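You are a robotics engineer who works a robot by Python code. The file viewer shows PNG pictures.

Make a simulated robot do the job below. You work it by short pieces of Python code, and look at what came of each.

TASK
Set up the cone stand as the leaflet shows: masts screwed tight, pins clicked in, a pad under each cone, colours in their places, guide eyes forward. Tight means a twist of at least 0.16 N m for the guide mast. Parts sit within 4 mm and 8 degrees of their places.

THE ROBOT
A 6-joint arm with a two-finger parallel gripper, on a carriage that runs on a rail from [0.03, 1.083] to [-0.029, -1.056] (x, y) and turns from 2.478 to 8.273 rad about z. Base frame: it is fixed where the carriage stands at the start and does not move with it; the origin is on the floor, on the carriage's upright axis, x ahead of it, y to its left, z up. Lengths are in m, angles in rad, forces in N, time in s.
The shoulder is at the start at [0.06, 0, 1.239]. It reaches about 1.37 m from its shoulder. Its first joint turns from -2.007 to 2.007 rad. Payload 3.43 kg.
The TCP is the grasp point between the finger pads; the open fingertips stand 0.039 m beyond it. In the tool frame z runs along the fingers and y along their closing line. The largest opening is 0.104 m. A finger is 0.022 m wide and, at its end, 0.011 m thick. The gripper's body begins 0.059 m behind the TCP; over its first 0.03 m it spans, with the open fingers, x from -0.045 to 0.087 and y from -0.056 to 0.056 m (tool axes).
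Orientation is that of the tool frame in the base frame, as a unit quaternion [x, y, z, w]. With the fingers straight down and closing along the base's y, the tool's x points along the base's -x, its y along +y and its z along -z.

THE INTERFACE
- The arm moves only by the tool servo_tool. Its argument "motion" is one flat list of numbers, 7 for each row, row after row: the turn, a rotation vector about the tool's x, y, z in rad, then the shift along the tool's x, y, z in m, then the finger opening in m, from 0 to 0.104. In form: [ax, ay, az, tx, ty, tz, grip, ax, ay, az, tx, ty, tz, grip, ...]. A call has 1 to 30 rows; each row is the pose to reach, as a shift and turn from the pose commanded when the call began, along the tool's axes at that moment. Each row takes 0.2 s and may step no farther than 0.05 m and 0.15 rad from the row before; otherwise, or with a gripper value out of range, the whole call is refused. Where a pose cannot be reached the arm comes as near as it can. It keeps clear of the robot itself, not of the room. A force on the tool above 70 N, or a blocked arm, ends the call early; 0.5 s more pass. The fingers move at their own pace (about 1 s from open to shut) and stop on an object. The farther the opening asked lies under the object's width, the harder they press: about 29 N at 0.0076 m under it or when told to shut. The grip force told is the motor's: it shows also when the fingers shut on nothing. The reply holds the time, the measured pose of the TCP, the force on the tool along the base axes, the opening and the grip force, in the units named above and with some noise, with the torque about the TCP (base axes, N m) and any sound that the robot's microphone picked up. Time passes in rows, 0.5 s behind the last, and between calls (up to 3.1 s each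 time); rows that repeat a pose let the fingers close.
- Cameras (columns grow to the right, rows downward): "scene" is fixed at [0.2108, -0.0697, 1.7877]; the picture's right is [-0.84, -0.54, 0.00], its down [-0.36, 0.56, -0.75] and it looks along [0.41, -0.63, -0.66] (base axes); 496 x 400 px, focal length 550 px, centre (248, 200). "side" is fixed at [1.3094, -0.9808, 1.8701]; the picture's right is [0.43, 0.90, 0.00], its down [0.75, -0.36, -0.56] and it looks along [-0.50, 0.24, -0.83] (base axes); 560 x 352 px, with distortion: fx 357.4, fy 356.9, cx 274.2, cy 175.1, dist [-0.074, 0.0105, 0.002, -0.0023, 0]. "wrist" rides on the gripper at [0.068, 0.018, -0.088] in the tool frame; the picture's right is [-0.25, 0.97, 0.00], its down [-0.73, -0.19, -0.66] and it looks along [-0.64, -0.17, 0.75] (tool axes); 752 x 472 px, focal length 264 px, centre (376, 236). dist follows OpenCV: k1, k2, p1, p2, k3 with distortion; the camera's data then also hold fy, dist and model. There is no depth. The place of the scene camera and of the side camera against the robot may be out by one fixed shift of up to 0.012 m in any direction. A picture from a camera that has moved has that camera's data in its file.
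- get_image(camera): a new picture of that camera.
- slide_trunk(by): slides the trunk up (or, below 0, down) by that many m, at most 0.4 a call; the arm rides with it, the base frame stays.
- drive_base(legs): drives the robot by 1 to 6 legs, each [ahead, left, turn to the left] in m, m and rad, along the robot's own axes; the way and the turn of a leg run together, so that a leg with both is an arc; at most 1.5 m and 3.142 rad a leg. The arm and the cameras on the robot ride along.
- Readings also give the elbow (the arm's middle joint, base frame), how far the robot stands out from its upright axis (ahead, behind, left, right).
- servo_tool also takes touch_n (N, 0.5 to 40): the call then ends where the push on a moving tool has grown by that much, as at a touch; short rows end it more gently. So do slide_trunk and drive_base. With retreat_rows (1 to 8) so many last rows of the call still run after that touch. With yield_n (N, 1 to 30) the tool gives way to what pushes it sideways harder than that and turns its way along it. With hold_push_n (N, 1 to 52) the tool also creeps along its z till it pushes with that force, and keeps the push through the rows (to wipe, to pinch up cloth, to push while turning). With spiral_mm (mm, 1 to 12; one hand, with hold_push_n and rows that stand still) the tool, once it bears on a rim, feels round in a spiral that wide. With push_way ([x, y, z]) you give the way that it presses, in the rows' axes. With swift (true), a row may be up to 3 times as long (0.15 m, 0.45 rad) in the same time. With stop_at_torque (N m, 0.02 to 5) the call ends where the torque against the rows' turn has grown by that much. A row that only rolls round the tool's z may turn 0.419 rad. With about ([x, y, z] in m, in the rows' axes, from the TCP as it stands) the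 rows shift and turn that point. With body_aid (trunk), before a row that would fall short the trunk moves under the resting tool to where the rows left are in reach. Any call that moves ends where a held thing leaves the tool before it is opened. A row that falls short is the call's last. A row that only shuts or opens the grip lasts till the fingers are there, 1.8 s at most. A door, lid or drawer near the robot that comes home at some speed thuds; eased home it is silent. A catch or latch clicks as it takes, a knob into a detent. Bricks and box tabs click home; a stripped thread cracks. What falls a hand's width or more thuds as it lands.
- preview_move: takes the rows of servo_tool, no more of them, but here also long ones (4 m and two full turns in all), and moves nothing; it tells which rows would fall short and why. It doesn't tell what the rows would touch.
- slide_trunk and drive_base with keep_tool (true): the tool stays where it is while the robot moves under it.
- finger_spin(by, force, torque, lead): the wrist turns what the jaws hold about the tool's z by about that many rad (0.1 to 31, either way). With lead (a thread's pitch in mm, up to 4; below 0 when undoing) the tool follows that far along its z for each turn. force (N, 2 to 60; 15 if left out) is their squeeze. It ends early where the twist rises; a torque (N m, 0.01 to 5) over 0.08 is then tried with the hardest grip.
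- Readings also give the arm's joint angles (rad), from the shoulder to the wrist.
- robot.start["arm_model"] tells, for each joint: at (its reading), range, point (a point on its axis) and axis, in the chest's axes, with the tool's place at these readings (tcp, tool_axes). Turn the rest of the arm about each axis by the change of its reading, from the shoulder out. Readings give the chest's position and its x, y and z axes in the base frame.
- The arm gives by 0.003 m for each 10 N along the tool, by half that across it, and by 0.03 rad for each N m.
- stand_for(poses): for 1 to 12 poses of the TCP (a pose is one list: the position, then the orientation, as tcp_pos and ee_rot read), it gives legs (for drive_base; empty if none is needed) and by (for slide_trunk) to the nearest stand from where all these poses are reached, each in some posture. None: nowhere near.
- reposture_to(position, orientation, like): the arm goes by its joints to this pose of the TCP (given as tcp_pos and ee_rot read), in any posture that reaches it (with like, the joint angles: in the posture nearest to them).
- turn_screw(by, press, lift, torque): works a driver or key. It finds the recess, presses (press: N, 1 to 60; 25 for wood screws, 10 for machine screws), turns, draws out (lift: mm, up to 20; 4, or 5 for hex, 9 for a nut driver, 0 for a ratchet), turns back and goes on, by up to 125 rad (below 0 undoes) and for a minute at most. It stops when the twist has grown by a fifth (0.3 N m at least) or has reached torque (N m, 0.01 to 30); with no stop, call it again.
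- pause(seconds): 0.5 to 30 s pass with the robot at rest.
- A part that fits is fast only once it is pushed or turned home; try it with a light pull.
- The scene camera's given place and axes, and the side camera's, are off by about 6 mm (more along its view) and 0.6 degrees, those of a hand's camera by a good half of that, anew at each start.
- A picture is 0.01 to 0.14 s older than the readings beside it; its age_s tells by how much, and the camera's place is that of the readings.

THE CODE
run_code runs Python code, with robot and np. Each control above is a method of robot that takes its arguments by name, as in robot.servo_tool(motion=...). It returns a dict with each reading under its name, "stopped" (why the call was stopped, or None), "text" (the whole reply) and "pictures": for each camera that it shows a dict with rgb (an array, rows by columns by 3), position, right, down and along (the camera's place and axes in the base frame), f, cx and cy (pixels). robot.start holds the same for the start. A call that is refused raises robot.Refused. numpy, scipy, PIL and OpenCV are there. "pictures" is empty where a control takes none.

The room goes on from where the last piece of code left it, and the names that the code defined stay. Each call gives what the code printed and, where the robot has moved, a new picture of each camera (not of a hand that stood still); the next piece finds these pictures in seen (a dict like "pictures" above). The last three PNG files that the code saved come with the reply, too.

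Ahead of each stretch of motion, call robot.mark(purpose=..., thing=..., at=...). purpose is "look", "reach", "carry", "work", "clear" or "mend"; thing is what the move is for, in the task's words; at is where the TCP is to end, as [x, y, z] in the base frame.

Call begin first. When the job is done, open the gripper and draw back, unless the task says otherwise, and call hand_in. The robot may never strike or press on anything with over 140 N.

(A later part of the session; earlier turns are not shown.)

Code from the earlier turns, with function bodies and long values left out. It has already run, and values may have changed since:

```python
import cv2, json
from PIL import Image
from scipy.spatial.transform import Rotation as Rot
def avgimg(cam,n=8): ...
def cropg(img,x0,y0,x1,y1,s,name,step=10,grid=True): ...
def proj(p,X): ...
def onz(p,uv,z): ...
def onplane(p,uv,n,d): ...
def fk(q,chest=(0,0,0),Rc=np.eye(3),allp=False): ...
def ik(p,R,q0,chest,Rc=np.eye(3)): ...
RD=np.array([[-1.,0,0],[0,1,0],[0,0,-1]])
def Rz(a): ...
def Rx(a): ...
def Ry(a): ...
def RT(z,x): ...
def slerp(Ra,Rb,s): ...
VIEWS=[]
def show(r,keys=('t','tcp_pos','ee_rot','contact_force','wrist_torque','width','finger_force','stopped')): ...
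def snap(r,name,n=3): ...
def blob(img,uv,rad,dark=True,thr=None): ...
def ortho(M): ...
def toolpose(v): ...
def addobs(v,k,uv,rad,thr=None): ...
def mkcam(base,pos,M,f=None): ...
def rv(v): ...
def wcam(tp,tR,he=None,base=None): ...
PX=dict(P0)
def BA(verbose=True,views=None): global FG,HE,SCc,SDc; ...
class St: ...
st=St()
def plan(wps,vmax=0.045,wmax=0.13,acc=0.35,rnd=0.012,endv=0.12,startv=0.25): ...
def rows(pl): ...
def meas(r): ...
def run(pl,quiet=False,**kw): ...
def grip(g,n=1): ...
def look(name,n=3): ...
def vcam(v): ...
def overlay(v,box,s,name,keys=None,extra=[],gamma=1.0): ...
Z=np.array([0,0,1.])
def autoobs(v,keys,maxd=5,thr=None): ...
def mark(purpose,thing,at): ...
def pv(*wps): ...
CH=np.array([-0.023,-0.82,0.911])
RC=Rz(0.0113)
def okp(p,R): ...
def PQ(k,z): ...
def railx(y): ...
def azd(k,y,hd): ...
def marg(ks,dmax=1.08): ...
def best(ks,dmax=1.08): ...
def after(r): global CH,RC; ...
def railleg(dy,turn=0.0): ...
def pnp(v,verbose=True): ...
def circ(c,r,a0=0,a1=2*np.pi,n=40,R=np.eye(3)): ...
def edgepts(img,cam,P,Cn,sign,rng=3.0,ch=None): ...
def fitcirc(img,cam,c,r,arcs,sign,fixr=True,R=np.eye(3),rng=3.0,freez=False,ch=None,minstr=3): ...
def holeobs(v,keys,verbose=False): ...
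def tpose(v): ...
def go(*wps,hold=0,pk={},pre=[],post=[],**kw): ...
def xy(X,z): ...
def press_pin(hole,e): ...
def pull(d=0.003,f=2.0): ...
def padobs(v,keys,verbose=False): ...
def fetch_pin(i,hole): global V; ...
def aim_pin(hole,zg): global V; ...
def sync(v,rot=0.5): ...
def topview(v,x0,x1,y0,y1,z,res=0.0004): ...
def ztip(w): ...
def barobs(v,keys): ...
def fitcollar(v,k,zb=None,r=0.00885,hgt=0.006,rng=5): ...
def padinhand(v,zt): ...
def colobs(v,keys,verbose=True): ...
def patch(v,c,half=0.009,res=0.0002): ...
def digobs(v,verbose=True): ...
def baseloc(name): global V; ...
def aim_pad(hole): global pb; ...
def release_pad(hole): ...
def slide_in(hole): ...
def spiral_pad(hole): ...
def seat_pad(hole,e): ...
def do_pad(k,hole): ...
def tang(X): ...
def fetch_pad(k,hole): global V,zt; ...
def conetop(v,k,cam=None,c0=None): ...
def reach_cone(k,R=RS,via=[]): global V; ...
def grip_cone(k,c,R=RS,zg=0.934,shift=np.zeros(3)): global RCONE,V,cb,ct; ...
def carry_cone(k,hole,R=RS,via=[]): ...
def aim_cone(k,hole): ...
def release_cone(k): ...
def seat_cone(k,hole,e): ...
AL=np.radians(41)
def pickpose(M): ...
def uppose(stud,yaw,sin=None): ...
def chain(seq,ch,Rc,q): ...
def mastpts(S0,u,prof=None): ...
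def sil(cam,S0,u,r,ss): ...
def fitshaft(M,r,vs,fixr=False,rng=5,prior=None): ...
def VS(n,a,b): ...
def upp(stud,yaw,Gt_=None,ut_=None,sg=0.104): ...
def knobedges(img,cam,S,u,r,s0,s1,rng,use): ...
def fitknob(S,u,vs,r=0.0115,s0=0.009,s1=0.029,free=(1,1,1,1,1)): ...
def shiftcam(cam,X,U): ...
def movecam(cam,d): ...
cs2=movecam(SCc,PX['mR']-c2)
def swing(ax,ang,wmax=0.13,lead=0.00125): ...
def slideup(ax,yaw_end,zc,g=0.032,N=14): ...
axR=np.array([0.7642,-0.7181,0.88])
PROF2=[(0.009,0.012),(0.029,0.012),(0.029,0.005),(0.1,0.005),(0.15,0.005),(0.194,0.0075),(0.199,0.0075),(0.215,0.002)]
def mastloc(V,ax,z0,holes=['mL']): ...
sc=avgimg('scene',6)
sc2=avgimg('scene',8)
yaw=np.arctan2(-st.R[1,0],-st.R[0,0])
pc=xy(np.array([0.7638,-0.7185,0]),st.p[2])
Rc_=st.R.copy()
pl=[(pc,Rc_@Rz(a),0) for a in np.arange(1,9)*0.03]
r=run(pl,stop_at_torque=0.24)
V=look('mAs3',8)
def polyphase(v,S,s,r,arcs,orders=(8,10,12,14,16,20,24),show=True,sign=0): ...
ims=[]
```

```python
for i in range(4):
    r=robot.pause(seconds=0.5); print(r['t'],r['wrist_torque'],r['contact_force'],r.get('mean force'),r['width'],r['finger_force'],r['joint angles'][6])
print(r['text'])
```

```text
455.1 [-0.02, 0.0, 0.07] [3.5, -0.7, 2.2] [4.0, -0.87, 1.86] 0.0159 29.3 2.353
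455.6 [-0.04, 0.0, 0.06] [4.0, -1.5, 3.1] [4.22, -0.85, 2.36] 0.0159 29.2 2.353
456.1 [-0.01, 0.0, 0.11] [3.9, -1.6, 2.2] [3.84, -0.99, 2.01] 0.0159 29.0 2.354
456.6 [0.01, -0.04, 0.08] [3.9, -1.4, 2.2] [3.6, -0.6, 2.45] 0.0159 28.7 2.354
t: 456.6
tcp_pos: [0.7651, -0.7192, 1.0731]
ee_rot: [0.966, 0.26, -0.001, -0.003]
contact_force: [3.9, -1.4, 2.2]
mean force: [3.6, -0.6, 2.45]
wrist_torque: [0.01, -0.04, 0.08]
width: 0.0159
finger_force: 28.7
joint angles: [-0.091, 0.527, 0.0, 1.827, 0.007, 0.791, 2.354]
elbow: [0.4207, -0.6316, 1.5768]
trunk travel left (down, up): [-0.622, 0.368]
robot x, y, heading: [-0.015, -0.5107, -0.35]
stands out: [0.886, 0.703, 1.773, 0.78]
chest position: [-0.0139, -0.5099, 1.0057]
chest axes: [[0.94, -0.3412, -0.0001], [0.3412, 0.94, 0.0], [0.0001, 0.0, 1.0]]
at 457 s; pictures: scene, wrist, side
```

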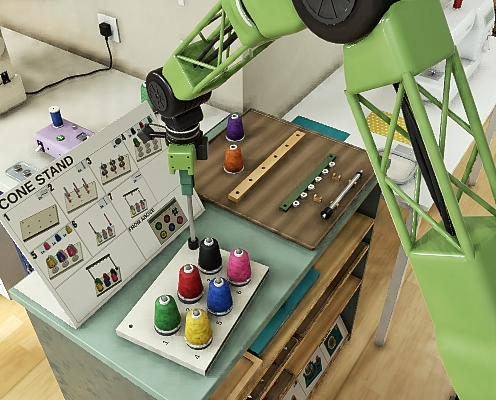

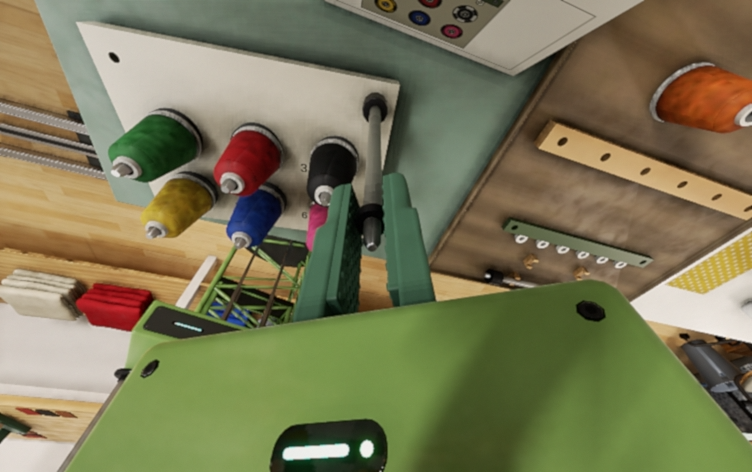

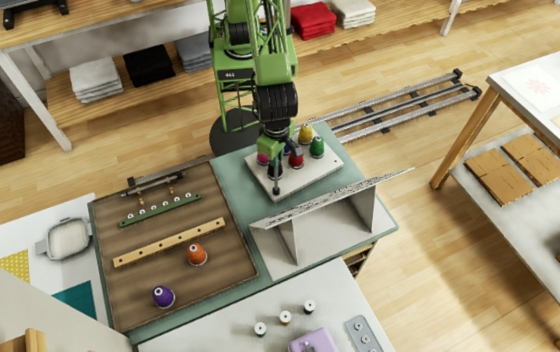

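```python
pc=st.p+np.array([0.0006,-0.0001,0.0003]); R0=st.R.copy()
pl=[(pc,R0@Rz(a),0) for a in np.arange(1,13)*0.02]
r=run(pl,stop_at_torque=0.11)
for i in range(2):
    r=robot.pause(seconds=0.5); print(r['t'],r['wrist_torque'],r.get('mean force'),r['width'],r['finger_force'],r['joint angles'][6])
```

```text
t=461.7 n=12 p=[ 0.765  -0.7184  1.0731] err_mm=[0.6 0.2 0.1] err_mrad=[-7.   4.9  4.9] F=[2.1, -2.5, 0.0] T=[-0.01, -0.03, 0.15] w=0.0159 ff=28.6 stop=None
   >> joints allow a turn about the tool's z of: [0.349, -5.585]
462.2 [-0.04, -0.07, 0.12] [1.84, -1.86, -0.52] 0.0159 28.6 2.602
462.7 [-0.02, -0.03, 0.07] [1.46, -2.9, 0.12] 0.0159 28.8 2.602
at 463 s; pictures: scene, wrist, side
```

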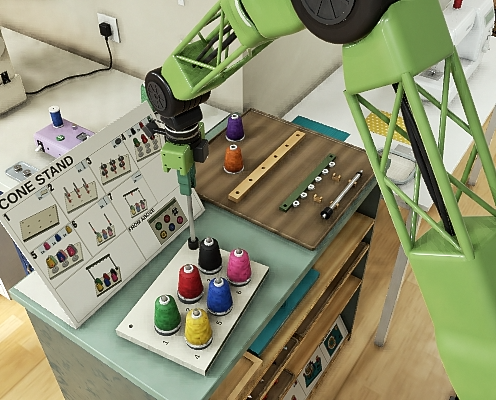

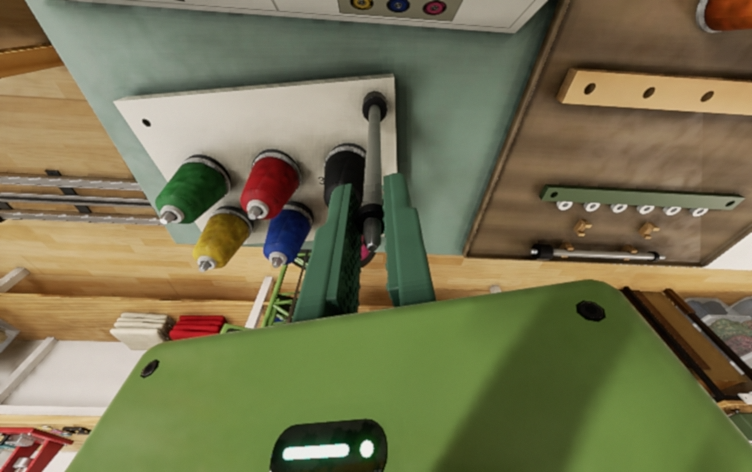

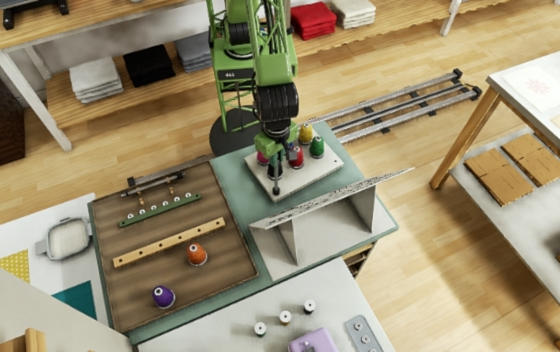

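```python
st.r=r
V=look('mAs4',8)
for nm,z0 in (('mAs3',0.8725),('mAs4',0.8725)):
    v=[x for x in VIEWS if x['name']==nm][-1]; v['d']=np.zeros(6); cw=vcam(v)
    K,r1,s1,e=fitknob(xy(axR,z0),Z,[(v['rgb'],cw,['bot','topn','sl','sr'],1)],r=0.0119,s1=0.0283,free=(1,1,0,0,0))
    print(nm,'yaw',np.degrees(np.arctan2(-v['tR'][1,0],-v['tR'][0,0])).round(1),K)
    print('  bot',polyphase(v,K,0.009,0.0117,[(-1.3,1.3)],orders=(12,)))
    print('  top',polyphase(v,K,0.0283,0.0117,[(-1.2,1.2),(1.6,2.5),(-2.5,-1.6)],orders=(12,)))
sc3=avgimg('scene',12)
for nm,im in (('before spin',sc),('after 2',sc2),('now',sc3)):
    K,r1,s1,e=fitknob(xy(PX['mR'],0.873),Z,[(im['rgb'],cs2,['bot','sl','sr'],1)],r=0.0119,s1=0.0283,free=(1,0,1,1,0)); print(nm,K,r1,e,'gap mm',(K[2]+0.009-0.8801)*1000)
sd=avgimg('side',8); cropg(sd['rgb'],255,160,300,210,16,'b.png'); cropg(sc3['rgb'],175,220,215,260,18,'c.png')
```

```text
mAs3 yaw -149.8 [ 0.7647 -0.7182  0.8725]
  bot {12: (np.float64(0.145), np.float64(5.4))}
  top {12: (np.float64(0.225), np.float64(4.1))}
mAs4 yaw -163.8 [ 0.7637 -0.7187  0.8725]
  bot {12: (np.float64(0.075), np.float64(4.5))}
  top {12: (np.float64(0.184), np.float64(29.9))}
before spin [ 0.7657 -0.7182  0.8736] 0.011061460158610585 0.09833057416072398 gap mm 2.5243973936587283
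after 2 [ 0.7654 -0.7182  0.8706] 0.011378547245509896 0.09807424545070277 gap mm -0.5317463750804663
now [ 0.7653 -0.7182  0.8707] 0.011476269143641943 0.10014810977181081 gap mm -0.3768872481486607
at 463 s; pictures: b.png, c.png
```

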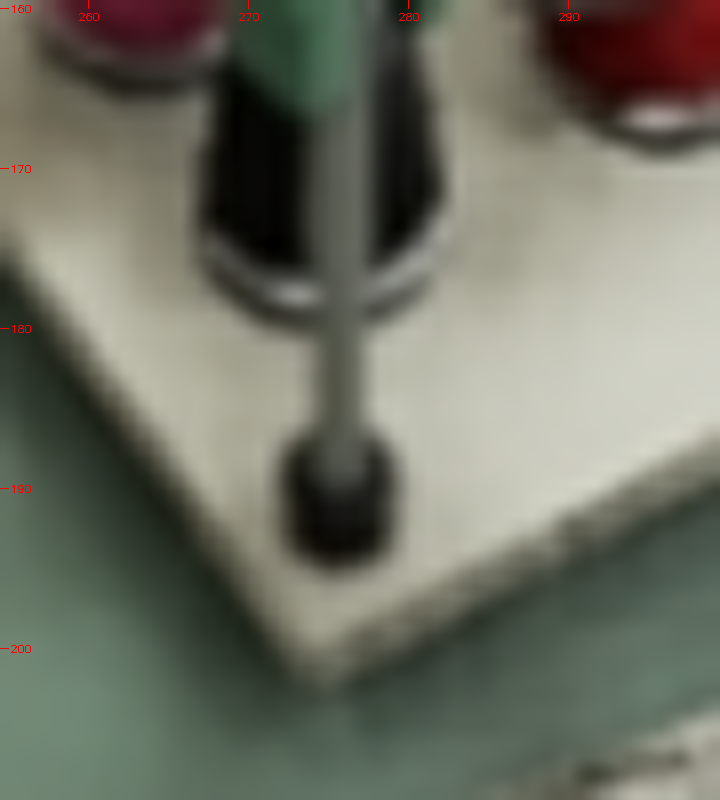

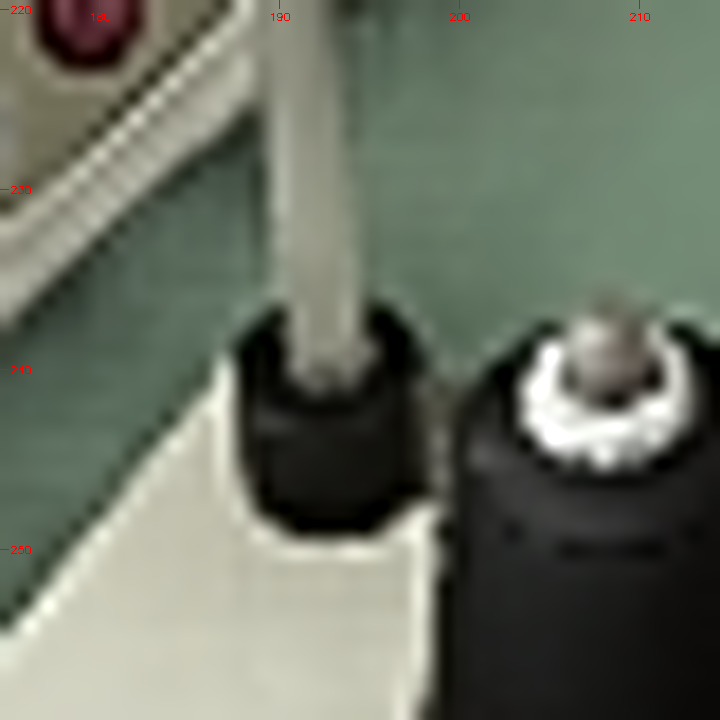

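```python
def knobpose(ax,yaw,ztcp=0.9105,off=0.006,al=AL):
    R=Rz(yaw)@RD@Ry(-al); h=np.array([np.cos(yaw),np.sin(yaw),0])
    return xy(ax,ztcp)-off*h,R
axR=np.array([0.7645,-0.7184,0.88])
yaw_now=np.arctan2(-st.R[1,0],-st.R[0,0]); YK=np.radians(90); print(np.degrees(yaw_now))
roll=(YK-yaw_now)%(2*np.pi); print(roll)
Rv=Rz(YK)@RD; pv0=xy(axR,st.p[2])
pk_,Rk=knobpose(axR,YK)
def slidedown(ax,yaw,ptop,g,zend,off=0.006):
    Rv=Rz(yaw)@RD; pk_,Rk=knobpose(ax,yaw,zend,off); w=[]
    for t,h in ((0.35,1.058),(0.7,1.042),(0.95,1.02),(1.0,0.995)):
        R=slerp(Rv,Rk,t); w.append((xy(ax,h)-R@np.array([0,0,0.012]),R,g))
    w.append((pk_,Rk,g)); return w
w=slidedown(axR,YK,pv0,0.04,0.925)
sv=(st.p,st.R,st.g); st.p,st.R,st.g=pv0,Rv,0.04
pl2=plan(w,vmax=0.035,wmax=0.11,rnd=0.006); st.p,st.R,st.g=sv
for p,R,g in pl2:
    # mast line in tool axes where it passes the palm plane, or its tip
    tip=R.T@(xy(axR,1.087)-p); d=R.T@Z; k=max(0,(-0.059-tip[2])/(-d[2])) 
    print(p,'tip',tip.round(3),'at palm',(tip-k*d).round(3),'low corner z',(p+R@np.array([0.087,0,-0.059]))[2].round(3))
q=np.array(st.r['joint angles']); q[6]-=roll
chain([('v',pv0,Rv)]+[(str(i),x[0],x[1]) for i,x in enumerate(w)]+[('k%d'%y,*knobpose(axR,np.radians(y))) for y in (90,75,60)],CH,RC.T,q)
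```

```text
-164.068404694904
4.434330187215494
[ 0.7645 -0.7189  1.0724] tip [-0.001  0.    -0.015] at palm [-0.001  0.    -0.015] low corner z 1.127
[ 0.7645 -0.7199  1.0713] tip [-0.003  0.    -0.015] at palm [-0.003  0.    -0.015] low corner z 1.119
[ 0.7645 -0.7211  1.0699] tip [-0.006  0.    -0.016] at palm [-0.006  0.    -0.016] low corner z 1.108
[ 0.7645 -0.7223  1.0641] tip [-0.011  0.    -0.02 ] at palm [-0.011  0.    -0.02 ] low corner z 1.091
[ 0.7645 -0.7235  1.0569] tip [-0.017  0.    -0.025] at palm [-0.017  0.    -0.025] low corner z 1.073
[ 0.7645 -0.7246  1.0471] tip [-0.026  0.    -0.031] at palm [-0.026  0.    -0.031] low corner z 1.053
[ 0.7645 -0.7256  1.0334] tip [-0.038  0.    -0.038] at palm [-0.038  0.    -0.038] low corner z 1.028
[ 0.7645 -0.7262  1.0035] tip [-0.061  0.    -0.058] at palm [-0.061  0.    -0.058] low corner z 0.991
[ 0.7645 -0.7255  0.9723] tip [-0.081  0.    -0.082] at palm [-0.061  0.    -0.059] low corner z 0.96
[ 0.7645 -0.725   0.9487] tip [-0.096  0.    -0.1  ] at palm [-0.06   0.    -0.059] low corner z 0.936
[ 0.7645 -0.7246  0.9329] tip [-0.106  0.    -0.112] at palm [-0.059  0.    -0.059] low corner z 0.92
[ 0.7645 -0.7244  0.925 ] tip [-0.111  0.    -0.118] at palm [-0.059  0.    -0.059] low corner z 0.912
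v        [-0.09  0.53  1.83 -0.    0.79 -1.83] min|j6| 9 maxstep 0 True
0        [-0.02  0.55  1.8   0.31  0.9  -2.1 ] min|j6| 0.8 maxstep 0.04 True
1        [ 0.04  0.61  1.78  0.55  1.03 -2.31] min|j6| 0.91 maxstep 0.03 True
2        [ 0.08  0.67  1.78  0.68  1.13 -2.44] min|j6| 1.04 maxstep 0.02 True
3        [ 0.09  0.7   1.79  0.72  1.13 -2.49] min|j6| 1.13 maxstep 0.01 True
4        [ 0.09  0.79  1.82  0.76  1.04 -2.58] min|j6| 1.04 maxstep 0.01 True
k90      [ 0.09  0.81  1.82  0.77  1.02 -2.59] min|j6| 1.02 maxstep 0.0 True
k75      [ 0.1   0.78  1.91  0.97  0.9  -2.56] min|j6| 0.9 maxstep 0.03 True
k60      [ 0.1   0.75  2.    1.21  0.77 -2.57] min|j6| 0.77 maxstep 0.03 True
at 463 s; pictures: none, as the robot has not moved
```

```python
def slidedown(ax,yaw,g,zend,off=0.008):
    Rv=Rz(yaw)@RD; pk_,Rk=knobpose(ax,yaw,zend,off); w=[]
    for t,h in ((0.35,1.058),(0.7,1.042),(0.95,1.02),(1.0,0.975)):
        R=slerp(Rv,Rk,t); w.append((xy(ax,h)-R@np.array([0,0,0.012+0.006*t]),R,g))
    w.append((pk_,Rk,g)); return w
def rollrows(p,R0,ang,g,wmax=0.40):
    n=int(np.ceil(abs(ang)/wmax))+2
    w=np.minimum(1,np.minimum((np.arange(n)+1)/2.5,(n-np.arange(n))/2.5)); s=np.cumsum(w)/w.sum()
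    return [(p,R0@Rz(ang*t),g) for t in s]
w=slidedown(axR,YK,0.04,0.925)
mark('reach','guide mast (first): its knob, for more leverage',w[-1][0])
p0,R0=st.p.copy(),st.R.copy()
half=roll/2
rr=rollrows(p0,R0,-roll,0.04)
# a rotation vector cannot hold more than half a turn from the call's start, so the roll is cut in two calls
k=max(i for i,x in enumerate(rr) if Rot.from_matrix(R0.T@x[1]).magnitude()<3.0 and i<len(rr)*0.6)+1
print(len(rr),k)
m=[0,0,0,0,0,0,0.04]
n=len(rr); ww=np.minimum(1,np.minimum((np.arange(n)+1)/2.5,(n-np.arange(n))/2.5)); s=np.cumsum(ww)/ww.sum()
for t in s: m+=[0,0,float(-roll*t),0,0,0,0.04]
print(robot.preview_move(motion=m)['text'])
```

```text
14 9
every row is in reach
at 463 s; pictures: scene, wrist, side
```

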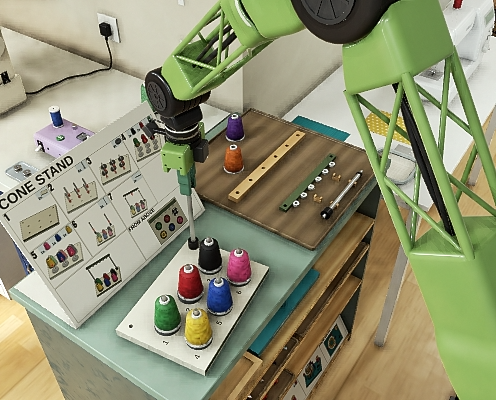

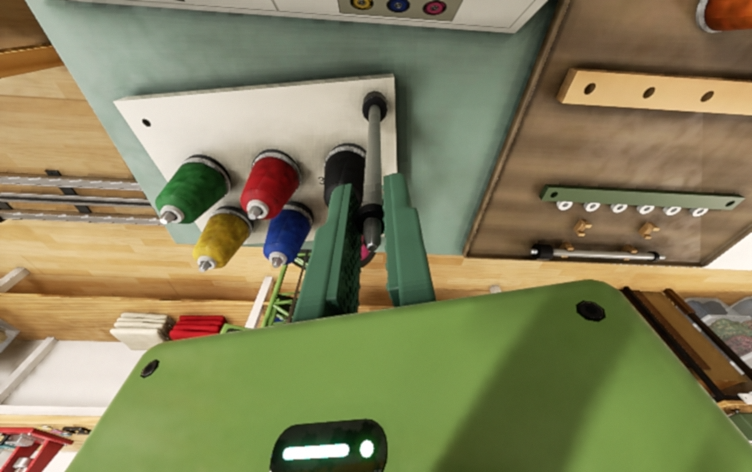

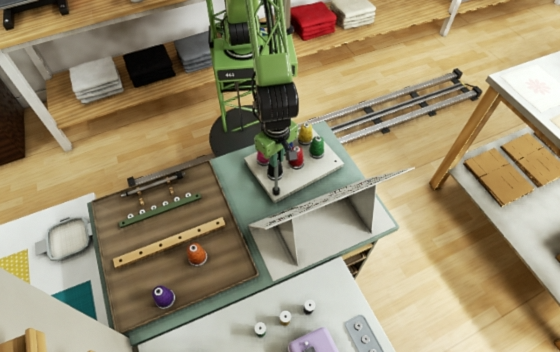

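```python
r=robot.servo_tool(motion=m); st.r=r; st.R=R0@Rz(-roll); st.g=0.04; st.mp,st.mR=meas(r); print(r['stopped'],st.mp,r['joint angles'],r['contact_force'])
assert not r['stopped']
st.p=st.mp.copy()
r=go(*w,pk=dict(vmax=0.035,wmax=0.11,rnd=0.006),hold=1)
V=look('mAk1',6); p,R=tpose(V); cw=vcam(V)
K,r1,s1,e=fitknob(xy(axR,0.8712),Z,[(V['rgb'],cw,['bot','topn','sl','sr','topf1','topf2'],1)],r=0.0119,s1=0.0283,free=(1,1,0,0,0)); print(K,e)
overlay(V,(300,100,460,330),5,'a.png',extra=list(mastpts(K,Z,PROF2[:4])),gamma=0.6)
```

```text
None [ 0.7651 -0.7181  1.0725] [-0.093, 0.531, 0.0, 1.82, 0.0, 0.799, -1.834] [0.4, -0.6, -0.3]
t=469.7 n=13 p=[ 0.7656 -0.7256  0.925 ] err_mm=[1.1 0.8 0. ] err_mrad=[-5.2  5.6  7.5] F=[-0.2, 0.8, -0.2] T=[-0.02, 0.01, -0.01] w=0.0394 ff=0.1 stop=None
   >> joints allow a turn about the tool's z of: [5.585, -0.349]
[ 0.764  -0.7149  0.8712] 0.4860210011280053
at 470 s; pictures: scene, wrist, side, a.png
```

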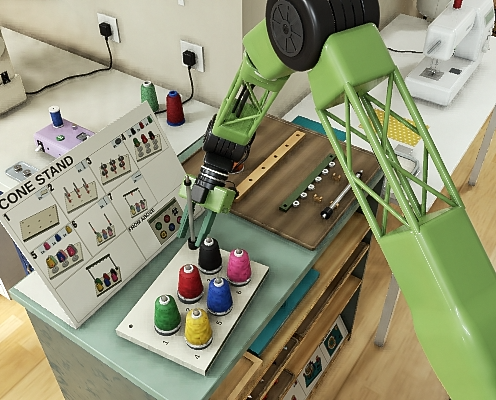

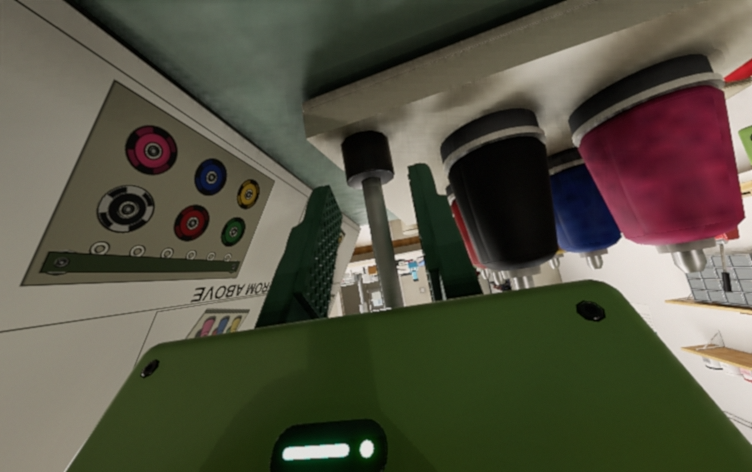

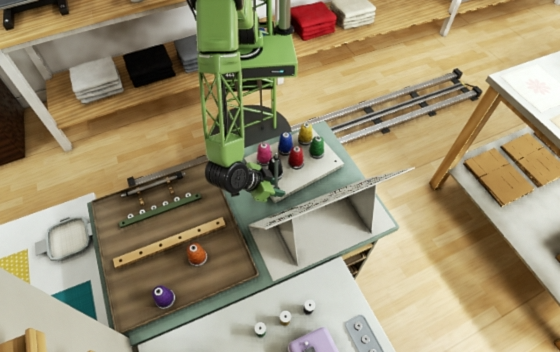

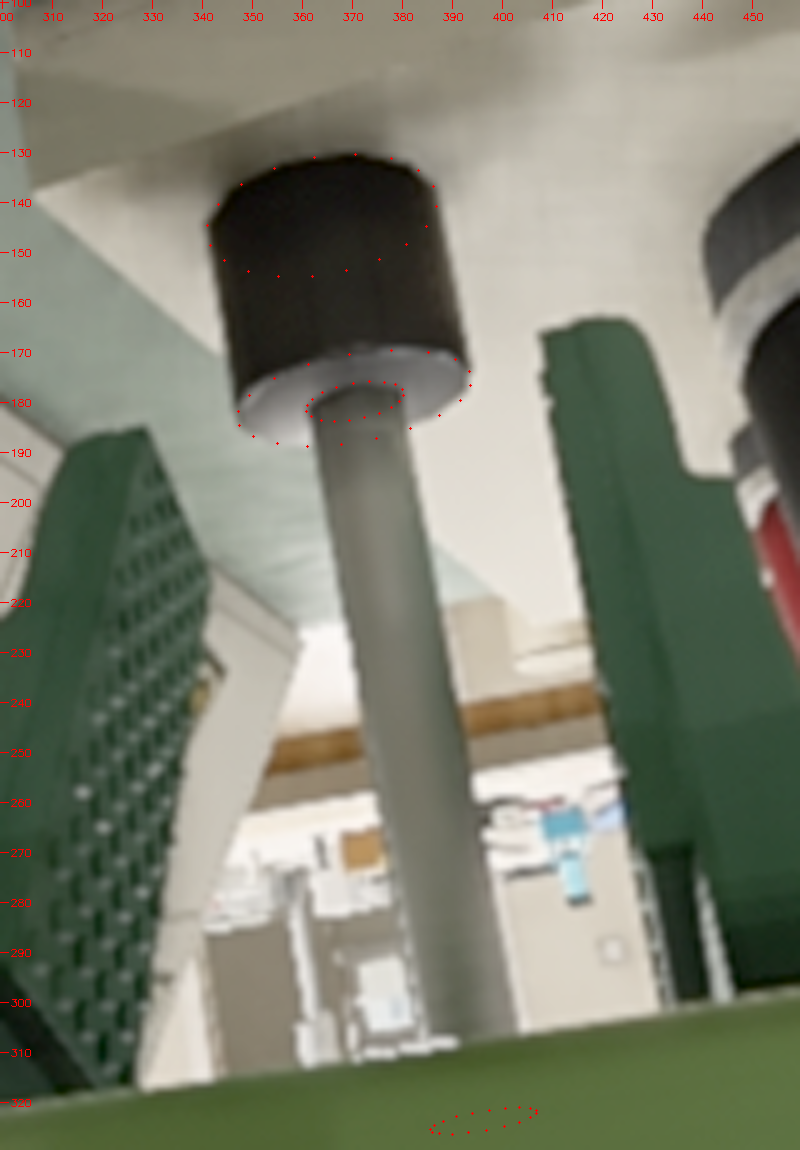

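```python
pk_=st.p+np.array([-0.0013,0,0.9105-0.925])
mark('reach','guide mast (first): its knob',pk_)
r=go((pk_,st.R,0.036),pk=dict(vmax=0.006,startv=0.6,endv=0.3),touch_n=5)
V=look('mAk2',6); p,R=tpose(V); cw=vcam(V)
for z0 in (0.8712,0.8725):
    K,r1,s1,e=fitknob(xy(axR,z0),Z,[(V['rgb'],cw,['bot','topn','sl','sr','topf1','topf2'],1)],r=0.0119,s1=0.0283,free=(1,1,0,0,0)); print(K,e,R.T@(K+Z*0.02-p))
K,r1,s1,e=fitknob(xy(axR,0.872),Z,[(V['rgb'],cw,['bot','topn','sl','sr','topf1','topf2'],1)],r=0.0119,s1=0.0283,free=(1,0,1,1,1)); print(K,r1,s1,e)
print(list(PX.keys()))
overlay(V,(300,100,460,330),5,'a.png',extra=list(mastpts(K,Z,PROF2[:4])),gamma=0.6)
```

```text
t=470.9 n=4 p=[ 0.7612 -0.7277  0.9112] err_mm=[-2.  -1.3  0.7] err_mrad=[-5.7  4.7  2.9] F=[0.9, -0.7, -0.3] T=[-0.01, 0.03, 0.02] w=0.0366 ff=0.0 stop=None
   >> joints allow a turn about the tool's z of: [5.585, -0.349]
[ 0.7634 -0.714   0.8712] 0.5671424690751077 [ 0.0026 -0.0023  0.0241]
[ 0.7631 -0.7168  0.8725] 0.30317639477085745 [ 0.0039 -0.002   0.0213]
[ 0.7628 -0.7184  0.8731] 0.011863588609803712 0.028458547174248117 0.15111036082905396
['h1', 'h2', 'h3', 'h4', 'h5', 'h6', 'mL', 'mR', 'pad1', 'pad0', 'pad2', 'pad3', 'pad4', 'pad5', 'black', 'pink', 'yellow', 'orange', 'purple', 'red', 'blue', 'green', 'barA', 'barB', 'pin1', 'pin2', 'pin3', 'pin4', 'pin5', 'pin6', 'pin1b', 'pin6b', 'mAtip', 'mAend', 'mBtip', 'mBend', 'c1', 'c2', 'c3', 'c4', 'lf1', 'lf2', 't1', 't2', 't3', 't4', 't5', 't6', 'd1', 'd2', 'd3', 'd4', 'd5', 'd6', 'redw', 'h2w']
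at 471 s; pictures: scene, wrist, side, a.png
```

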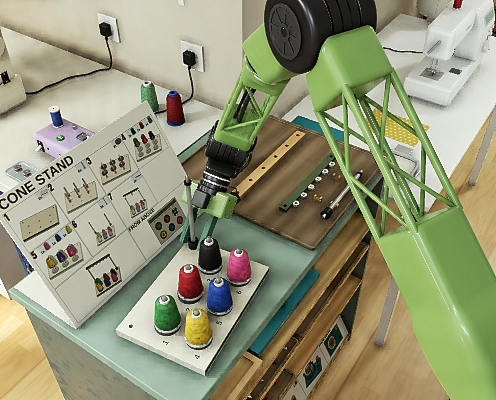

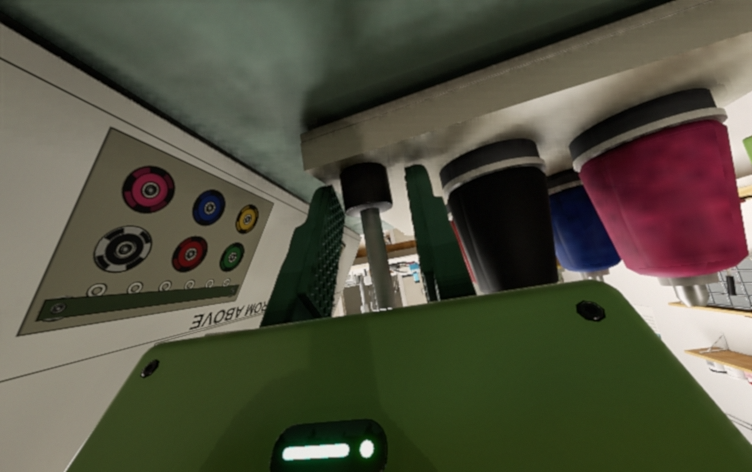

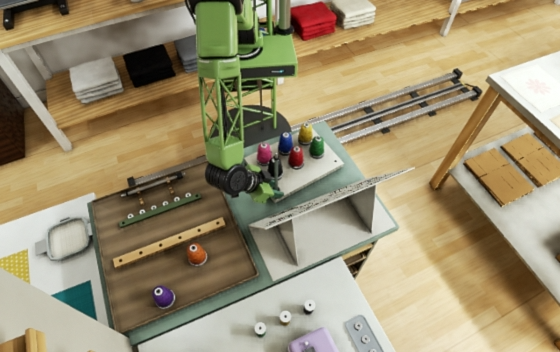

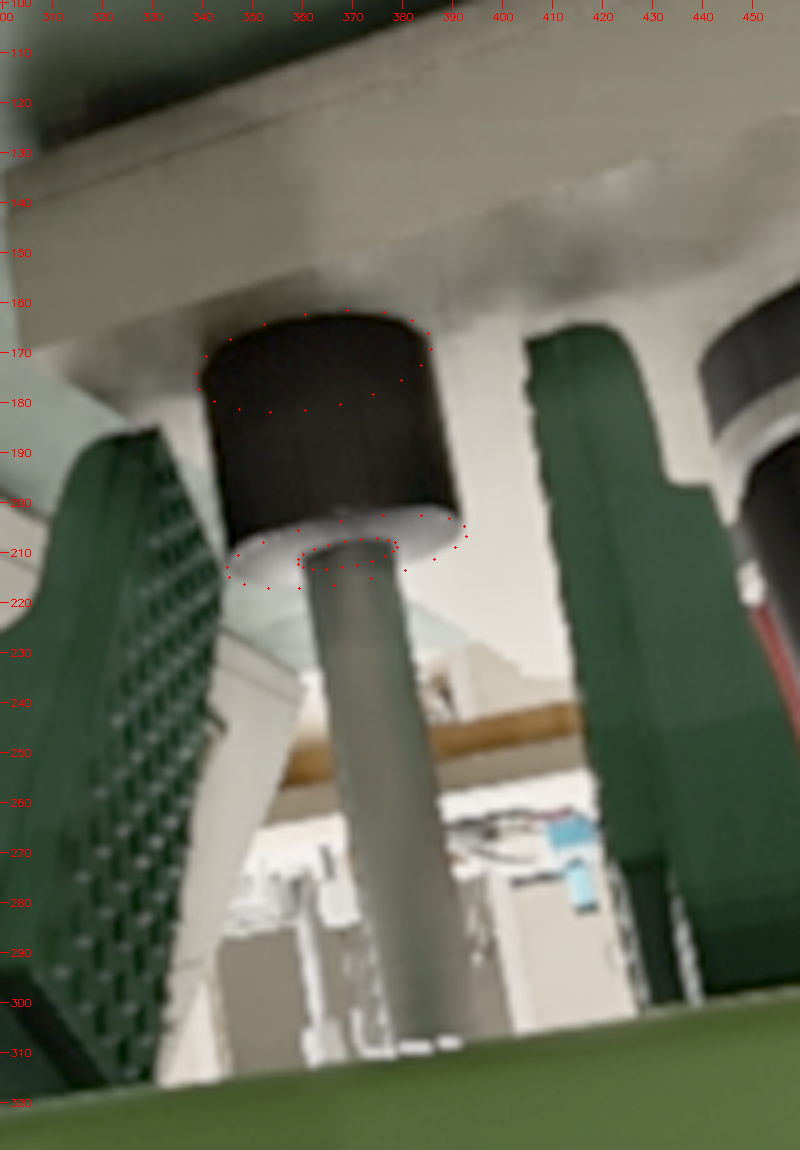

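```python
for k in ('c1','c2','c3','c4','h3','h6'): print(k,PX[k])
for nm in ('mAk1','mAk2'):
    v=[x for x in VIEWS if x['name']==nm][-1]; cw=vcam(v)
    for k in ('h3','h6'):
        w_=cw['position']-PX[k]; a0=np.arctan2(w_[1],w_[0])
        c_,r_,e,n=fitcirc(v['rgb'],cw,PX[k],0.0235,[(a0-1.3,a0+1.3)],+1,fixr=False,rng=5,freez=False); print(nm,k,((c_-PX[k])*1000).round(1),r_,e,n)
    K,r1,s1,e=fitknob(xy(axR,0.872),Z,[(v['rgb'],cw,['bot','topn','sl','sr','topf1','topf2'],1)],r=0.0119,s1=0.0283,free=(1,0,1,1,1)); print(K,r1,s1,e)
cs=[PX[k] for k in ('c1','c2','c3','c4')]
ex=[cs[i]+(cs[(i+1)%4]-cs[i])*t for i in range(4) for t in np.linspace(0,1,40)]
overlay(V,(280,60,620,260),4,'a.png',extra=ex+list(circ(PX['h3'],0.0235))+list(circ(PX['h6'],0.0235))+list(circ(PX['mR'],0.0118)),gamma=0.6)
```

```text
c1 [ 0.7709 -0.4621  0.8916]
c2 [ 0.8031 -0.738   0.8937]
c3 [ 0.6051 -0.7607  0.8927]
c4 [ 0.5727 -0.4836  0.8912]
h3 [ 0.6981 -0.6899  0.8802]
h6 [ 0.6285 -0.6972  0.8802]
mAk1 h3 [-0.7  2.6  0. ] 0.025971337335319363 0.15820581393034305 24
mAk1 h6 [-1.7  3.7  0. ] 0.026026786624562447 0.14042375962089895 24
[ 0.7635 -0.7184  0.8731] 0.011763376417312073 0.028273287350941465 0.12694527933735233
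mAk2 h3 [-2.2  4.1  0. ] 0.02635513786845565 0.1515583265754554 24
mAk2 h6 [-4.4  5.   0. ] 0.0264981814412342 0.06747773678571035 24
[ 0.7628 -0.7184  0.8731] 0.011863588609803712 0.028458547174248117 0.15111036082905396
at 471 s; pictures: a.png
```

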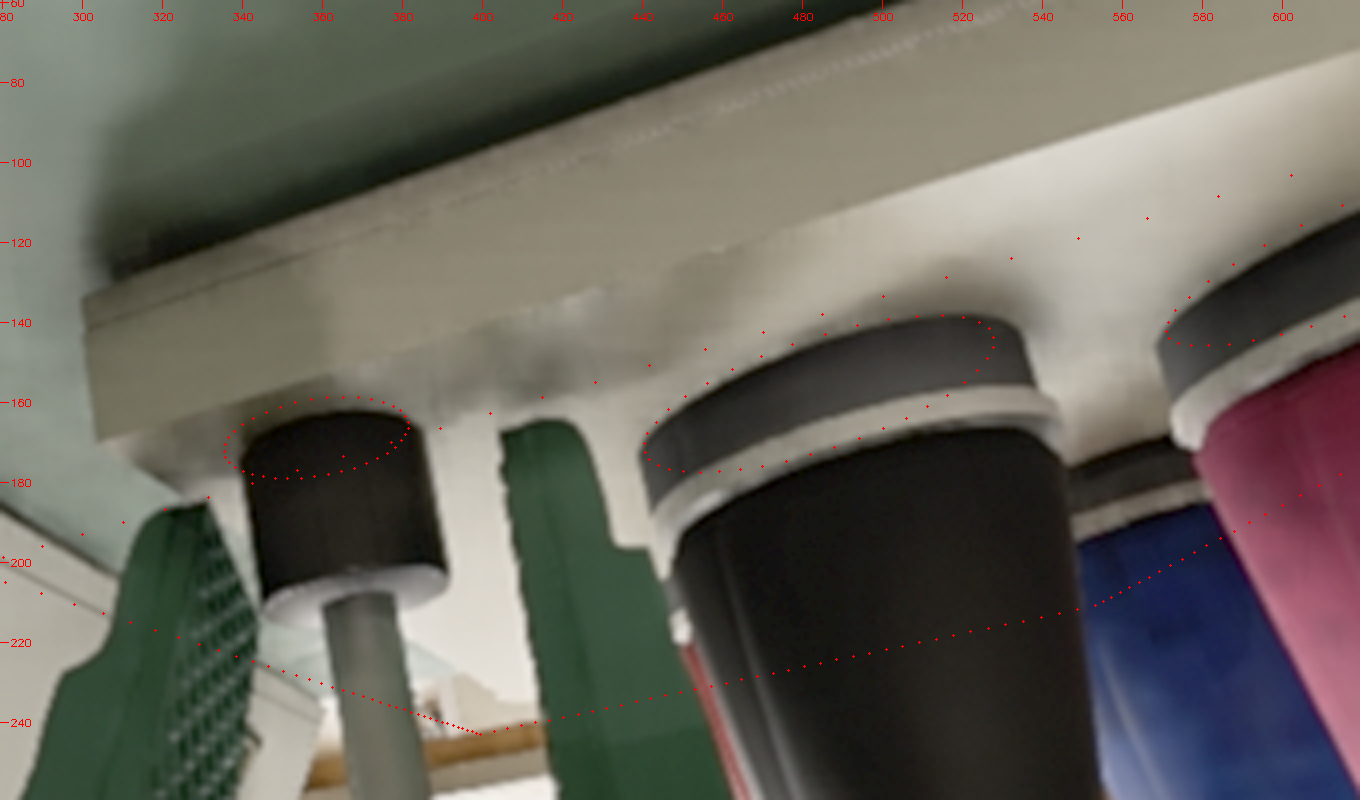

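```python
p1=st.p+np.array([0.0009,0.0013,0])
r=run([(p1,st.R,0.036),(p1,st.R,0.0),(p1,st.R,0.0),(p1,st.R,0.0)])
V=look('mAk3',6); p,R=tpose(V); cw=vcam(V)
K,r1,s1,e=fitknob(xy(axR,0.873),Z,[(V['rgb'],cw,['bot','topn'],1)],r=0.0118,s1=0.0283,free=(1,1,0,0,0)); print(K,e,R.T@(K+Z*0.02-p))
overlay(V,(300,100,460,330),5,'a.png',gamma=0.6)
```

```text
t=472.6 n=4 p=[ 0.763  -0.7251  0.9107] err_mm=[-1.1 -0.   0.2] err_mrad=[-5.7  4.1 -1.2] F=[2.5, 0.8, -0.4] T=[0.05, -0.03, -0.1] w=0.0245 ff=29.2 stop=None
   >> mean force: [3.14, 0.78, -0.23]
   >> joints allow a turn about the tool's z of: [5.585, -0.349]
[ 0.7629 -0.7183  0.873 ] 0.3711672993468046 [0.0063 0.0001 0.0178]
at 473 s; pictures: scene, wrist, side, a.png
```

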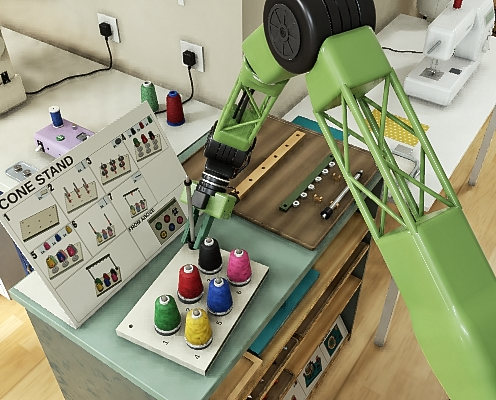

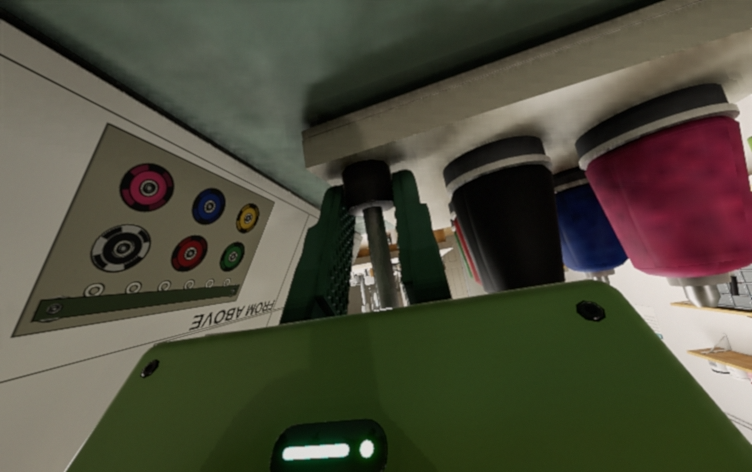

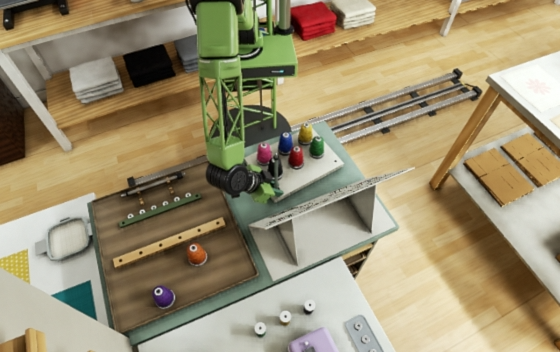

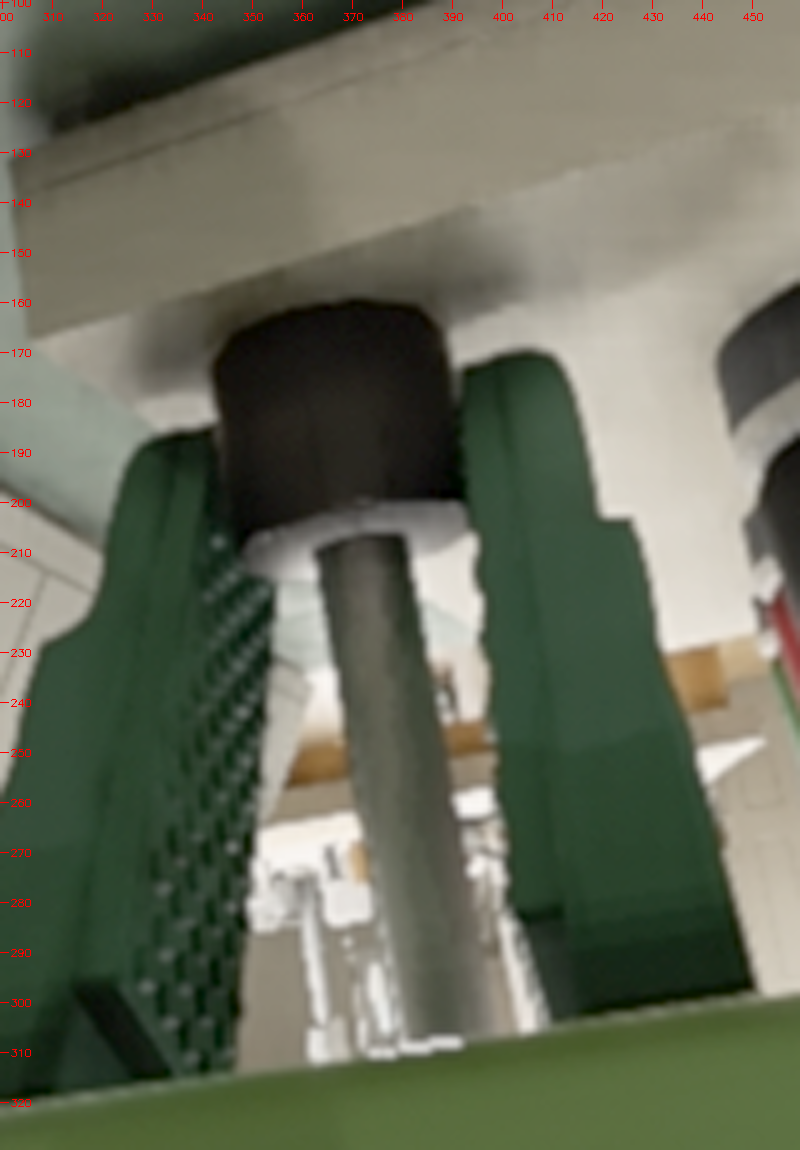

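```python
def tighten(axw,ang,n,thr,pm=None):
    """swing clockwise about the vertical through axw (world, as measured)"""
    p,R=st.mp,st.mR; ab=R.T@(xy(axw,p[2])-p); d=st.R.T@(-Z)
    m=[]
    for a in np.linspace(0,ang,n+1)[1:]: m+=[float(x) for x in d*a]+[0,0,0,0.0]
    r=robot.servo_tool(motion=m,about=[float(x) for x in ab],stop_at_torque=thr)
    st.r=r; R_old=st.mR; st.mp,st.mR=meas(r); turned=Rot.from_matrix(st.mR@R_old.T).as_rotvec()[2]
    st.p=st.mp.copy(); st.R=Rz(turned)@st.R
    print(r['t'],'turned',round(turned,3),'stop',r['stopped'],'F',r['contact_force'],'T',r['wrist_torque'],'w',r['width'],[l for l in r['text'].split('\n') if 'sound' in l or 'heard' in l])
    return r
def twist(axw,n=3):
    o=[]
    for i in range(n):
        r=robot.pause(seconds=0.5); F=np.array(r['mean force']); T=np.array(r['wrist_torque']); o.append(T[2]-np.cross(xy(axw,0)-xy(st.mp,0),F)[2])
    st.r=r; print('twist',np.round(o,3),'F',F); return np.mean(o)
axK=np.array([0.7629,-0.7183,0.88])
mark('work','guide mast (first): tighten it by its knob',st.p)
r=tighten(axK,0.3,15,0.30); print(r['text'])
twist(axK,2)
V=look('mAk4',6); overlay(V,(300,100,460,330),5,'a.png',gamma=0.6)
```

```text
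478.3 turned -0.289 stop None F [0.2, 0.2, -0.8] T [0.01, -0.01, 0.21] w 0.0245 []
t: 478.3
tcp_pos: [0.7616, -0.7268, 0.9106]
ee_rot: [-0.56, 0.751, 0.209, 0.281]
contact_force: [0.2, 0.2, -0.8]
wrist_torque: [0.01, -0.01, 0.21]
width: 0.0245
finger_force: 29.1
joint angles: [0.105, 0.773, 0.0, 1.925, 0.993, 0.88, -2.559]
elbow: [0.506, -0.7551, 1.4688]
joints allow a turn about the tool's z of: [5.585, -0.349]
trunk travel left (down, up): [-0.622, 0.368]
robot x, y, heading: [-0.015, -0.5107, -0.35]
stands out: [0.882, 0.703, 1.773, 0.78]
chest position: [-0.014, -0.5098, 1.0057]
chest axes: [[0.94, -0.3413, 0.0], [0.3413, 0.94, 0.0], [0.0, 0.0, 1.0]]
twist [0.235 0.18 ] F [ 1.28 -0.34  0.17]
at 479 s; pictures: scene, wrist, side, a.png
```

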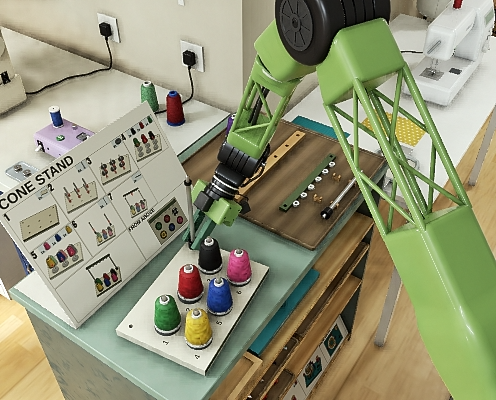

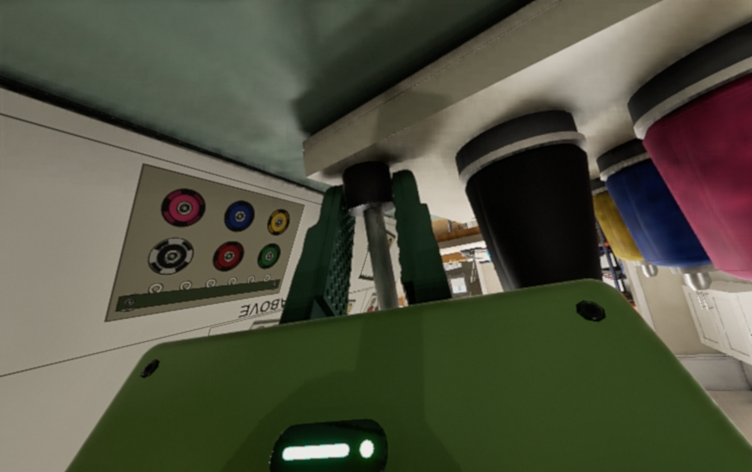

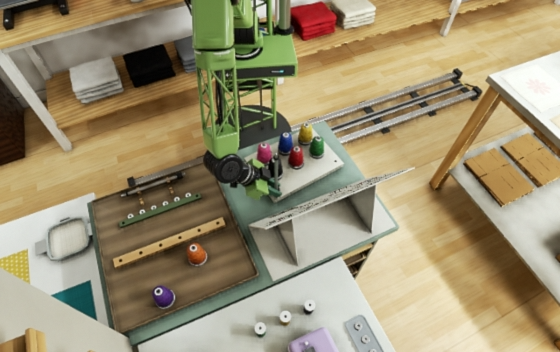

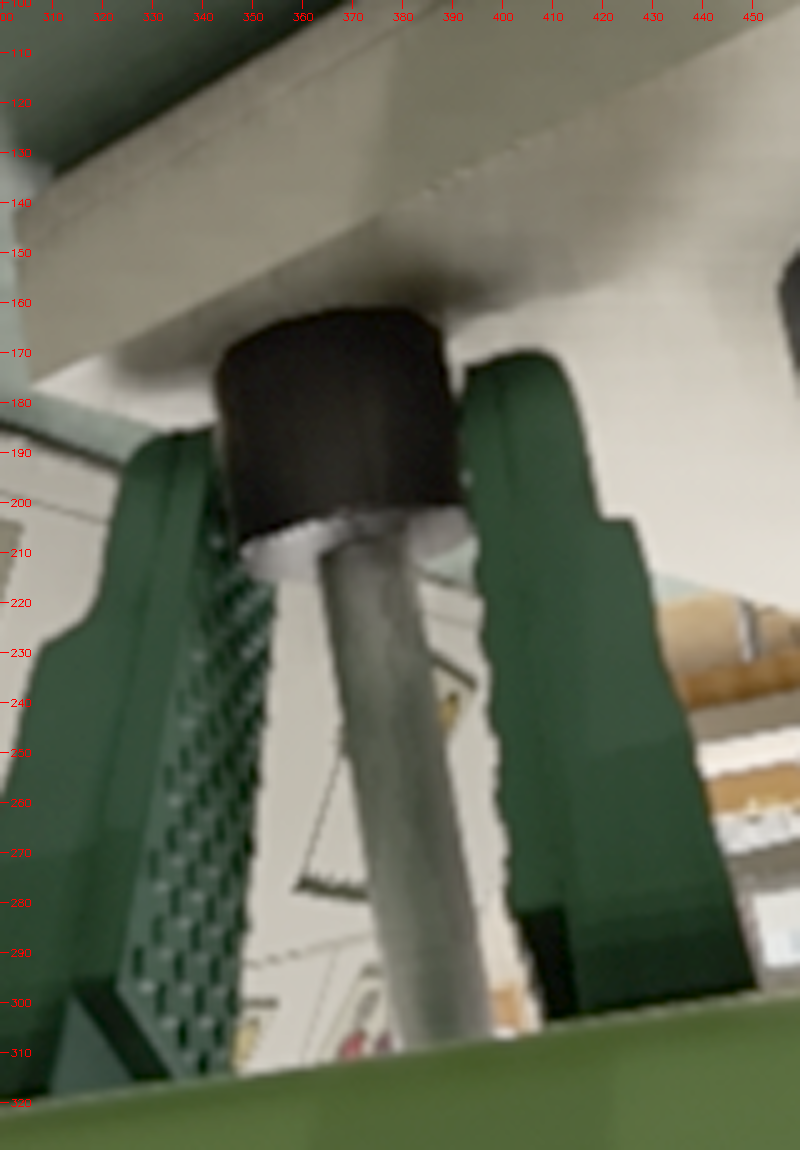

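```python
ey=(PX['mL']-PX['mR']); ey/=np.linalg.norm(ey); ex_=np.cross(ey,Z); print(ex_,ey,np.linalg.norm(PX['mL']-PX['mR']))
def lineobs(v,cam,O,d,n,dist,ts,z=None,rng=4):
    P=O+n*dist+np.outer(ts,d); e,N,s_=edgepts(v['rgb'],cam,P,P-n*0.01,0,rng); X=np.array([onz(cam,x,O[2]) for x in e]); w=s_>2
    return np.median(((X-O)@n)[w]),np.std(((X-O)@n)[w]),w.sum()
cands=[]
for v in VIEWS:
    if 'tp' not in v or v['name'].startswith('mA'): continue
    cw=vcam(v); U=proj(cw,[PX['mR'],PX['mR']+0.03*ex_-0.03*ey]); dd=cw['position']-PX['mR']
    if (U[:,0]>20).all() and (U[:,0]<730).all() and (U[:,1]>20).all() and (U[:,1]<270).all() and -dd@cw['along']>0.03 and np.linalg.norm(dd)<0.25: cands.append(v)
for v in cands:
    cw=vcam(v); c_,r_,e,n=fitcirc(v['rgb'],cw,PX['mR'],0.0037,[(0,6.03)],+1,fixr=False,rng=4,minstr=12)
    if n<22 or e>0.3: continue
    print(v['name'],round(r_,4),np.round(lineobs(v,cw,c_,ey,ex_,0.02,np.linspace(-0.012,0.03,20),rng=6),4),np.round(lineobs(v,cw,c_,ex_,-ey,0.02,np.linspace(-0.03,0.012,20),rng=6),4))
for nm in ('mAk2','mAk3','mAk4'):
    v=[x for x in VIEWS if x['name']==nm][-1]; cw=vcam(v)
    K,r1,s1,e=fitknob(xy(axK,0.873),Z,[(v['rgb'],cw,['bot','topn'],1)],r=0.0118,s1=0.0283,free=(1,1,0,0,0))
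    print(nm,K,polyphase(v,K,0.009,0.0118,[(-1.1,1.1)],orders=(12,)),polyphase(v,K,0.0283,0.0118,[(-1.1,1.1)],orders=(12,)))
```

```text
[ 0.9945  0.1046 -0.    ] [-0.1046  0.9945  0.0002] 0.24007155846887657
mAk2 [ 0.7629 -0.7181  0.873 ] {12: (np.float64(0.157), np.float64(8.2))} {12: (np.float64(0.06), np.float64(17.5))}
mAk3 [ 0.7629 -0.7183  0.873 ] {12: (np.float64(0.145), np.float64(3.1))} {12: (np.float64(0.353), np.float64(3.4))}
mAk4 [ 0.764  -0.7187  0.873 ] {12: (np.float64(0.155), np.float64(25.4))} {12: (np.float64(0.494), np.float64(17.4))}
at 479 s; pictures: none, as the robot has not moved
```

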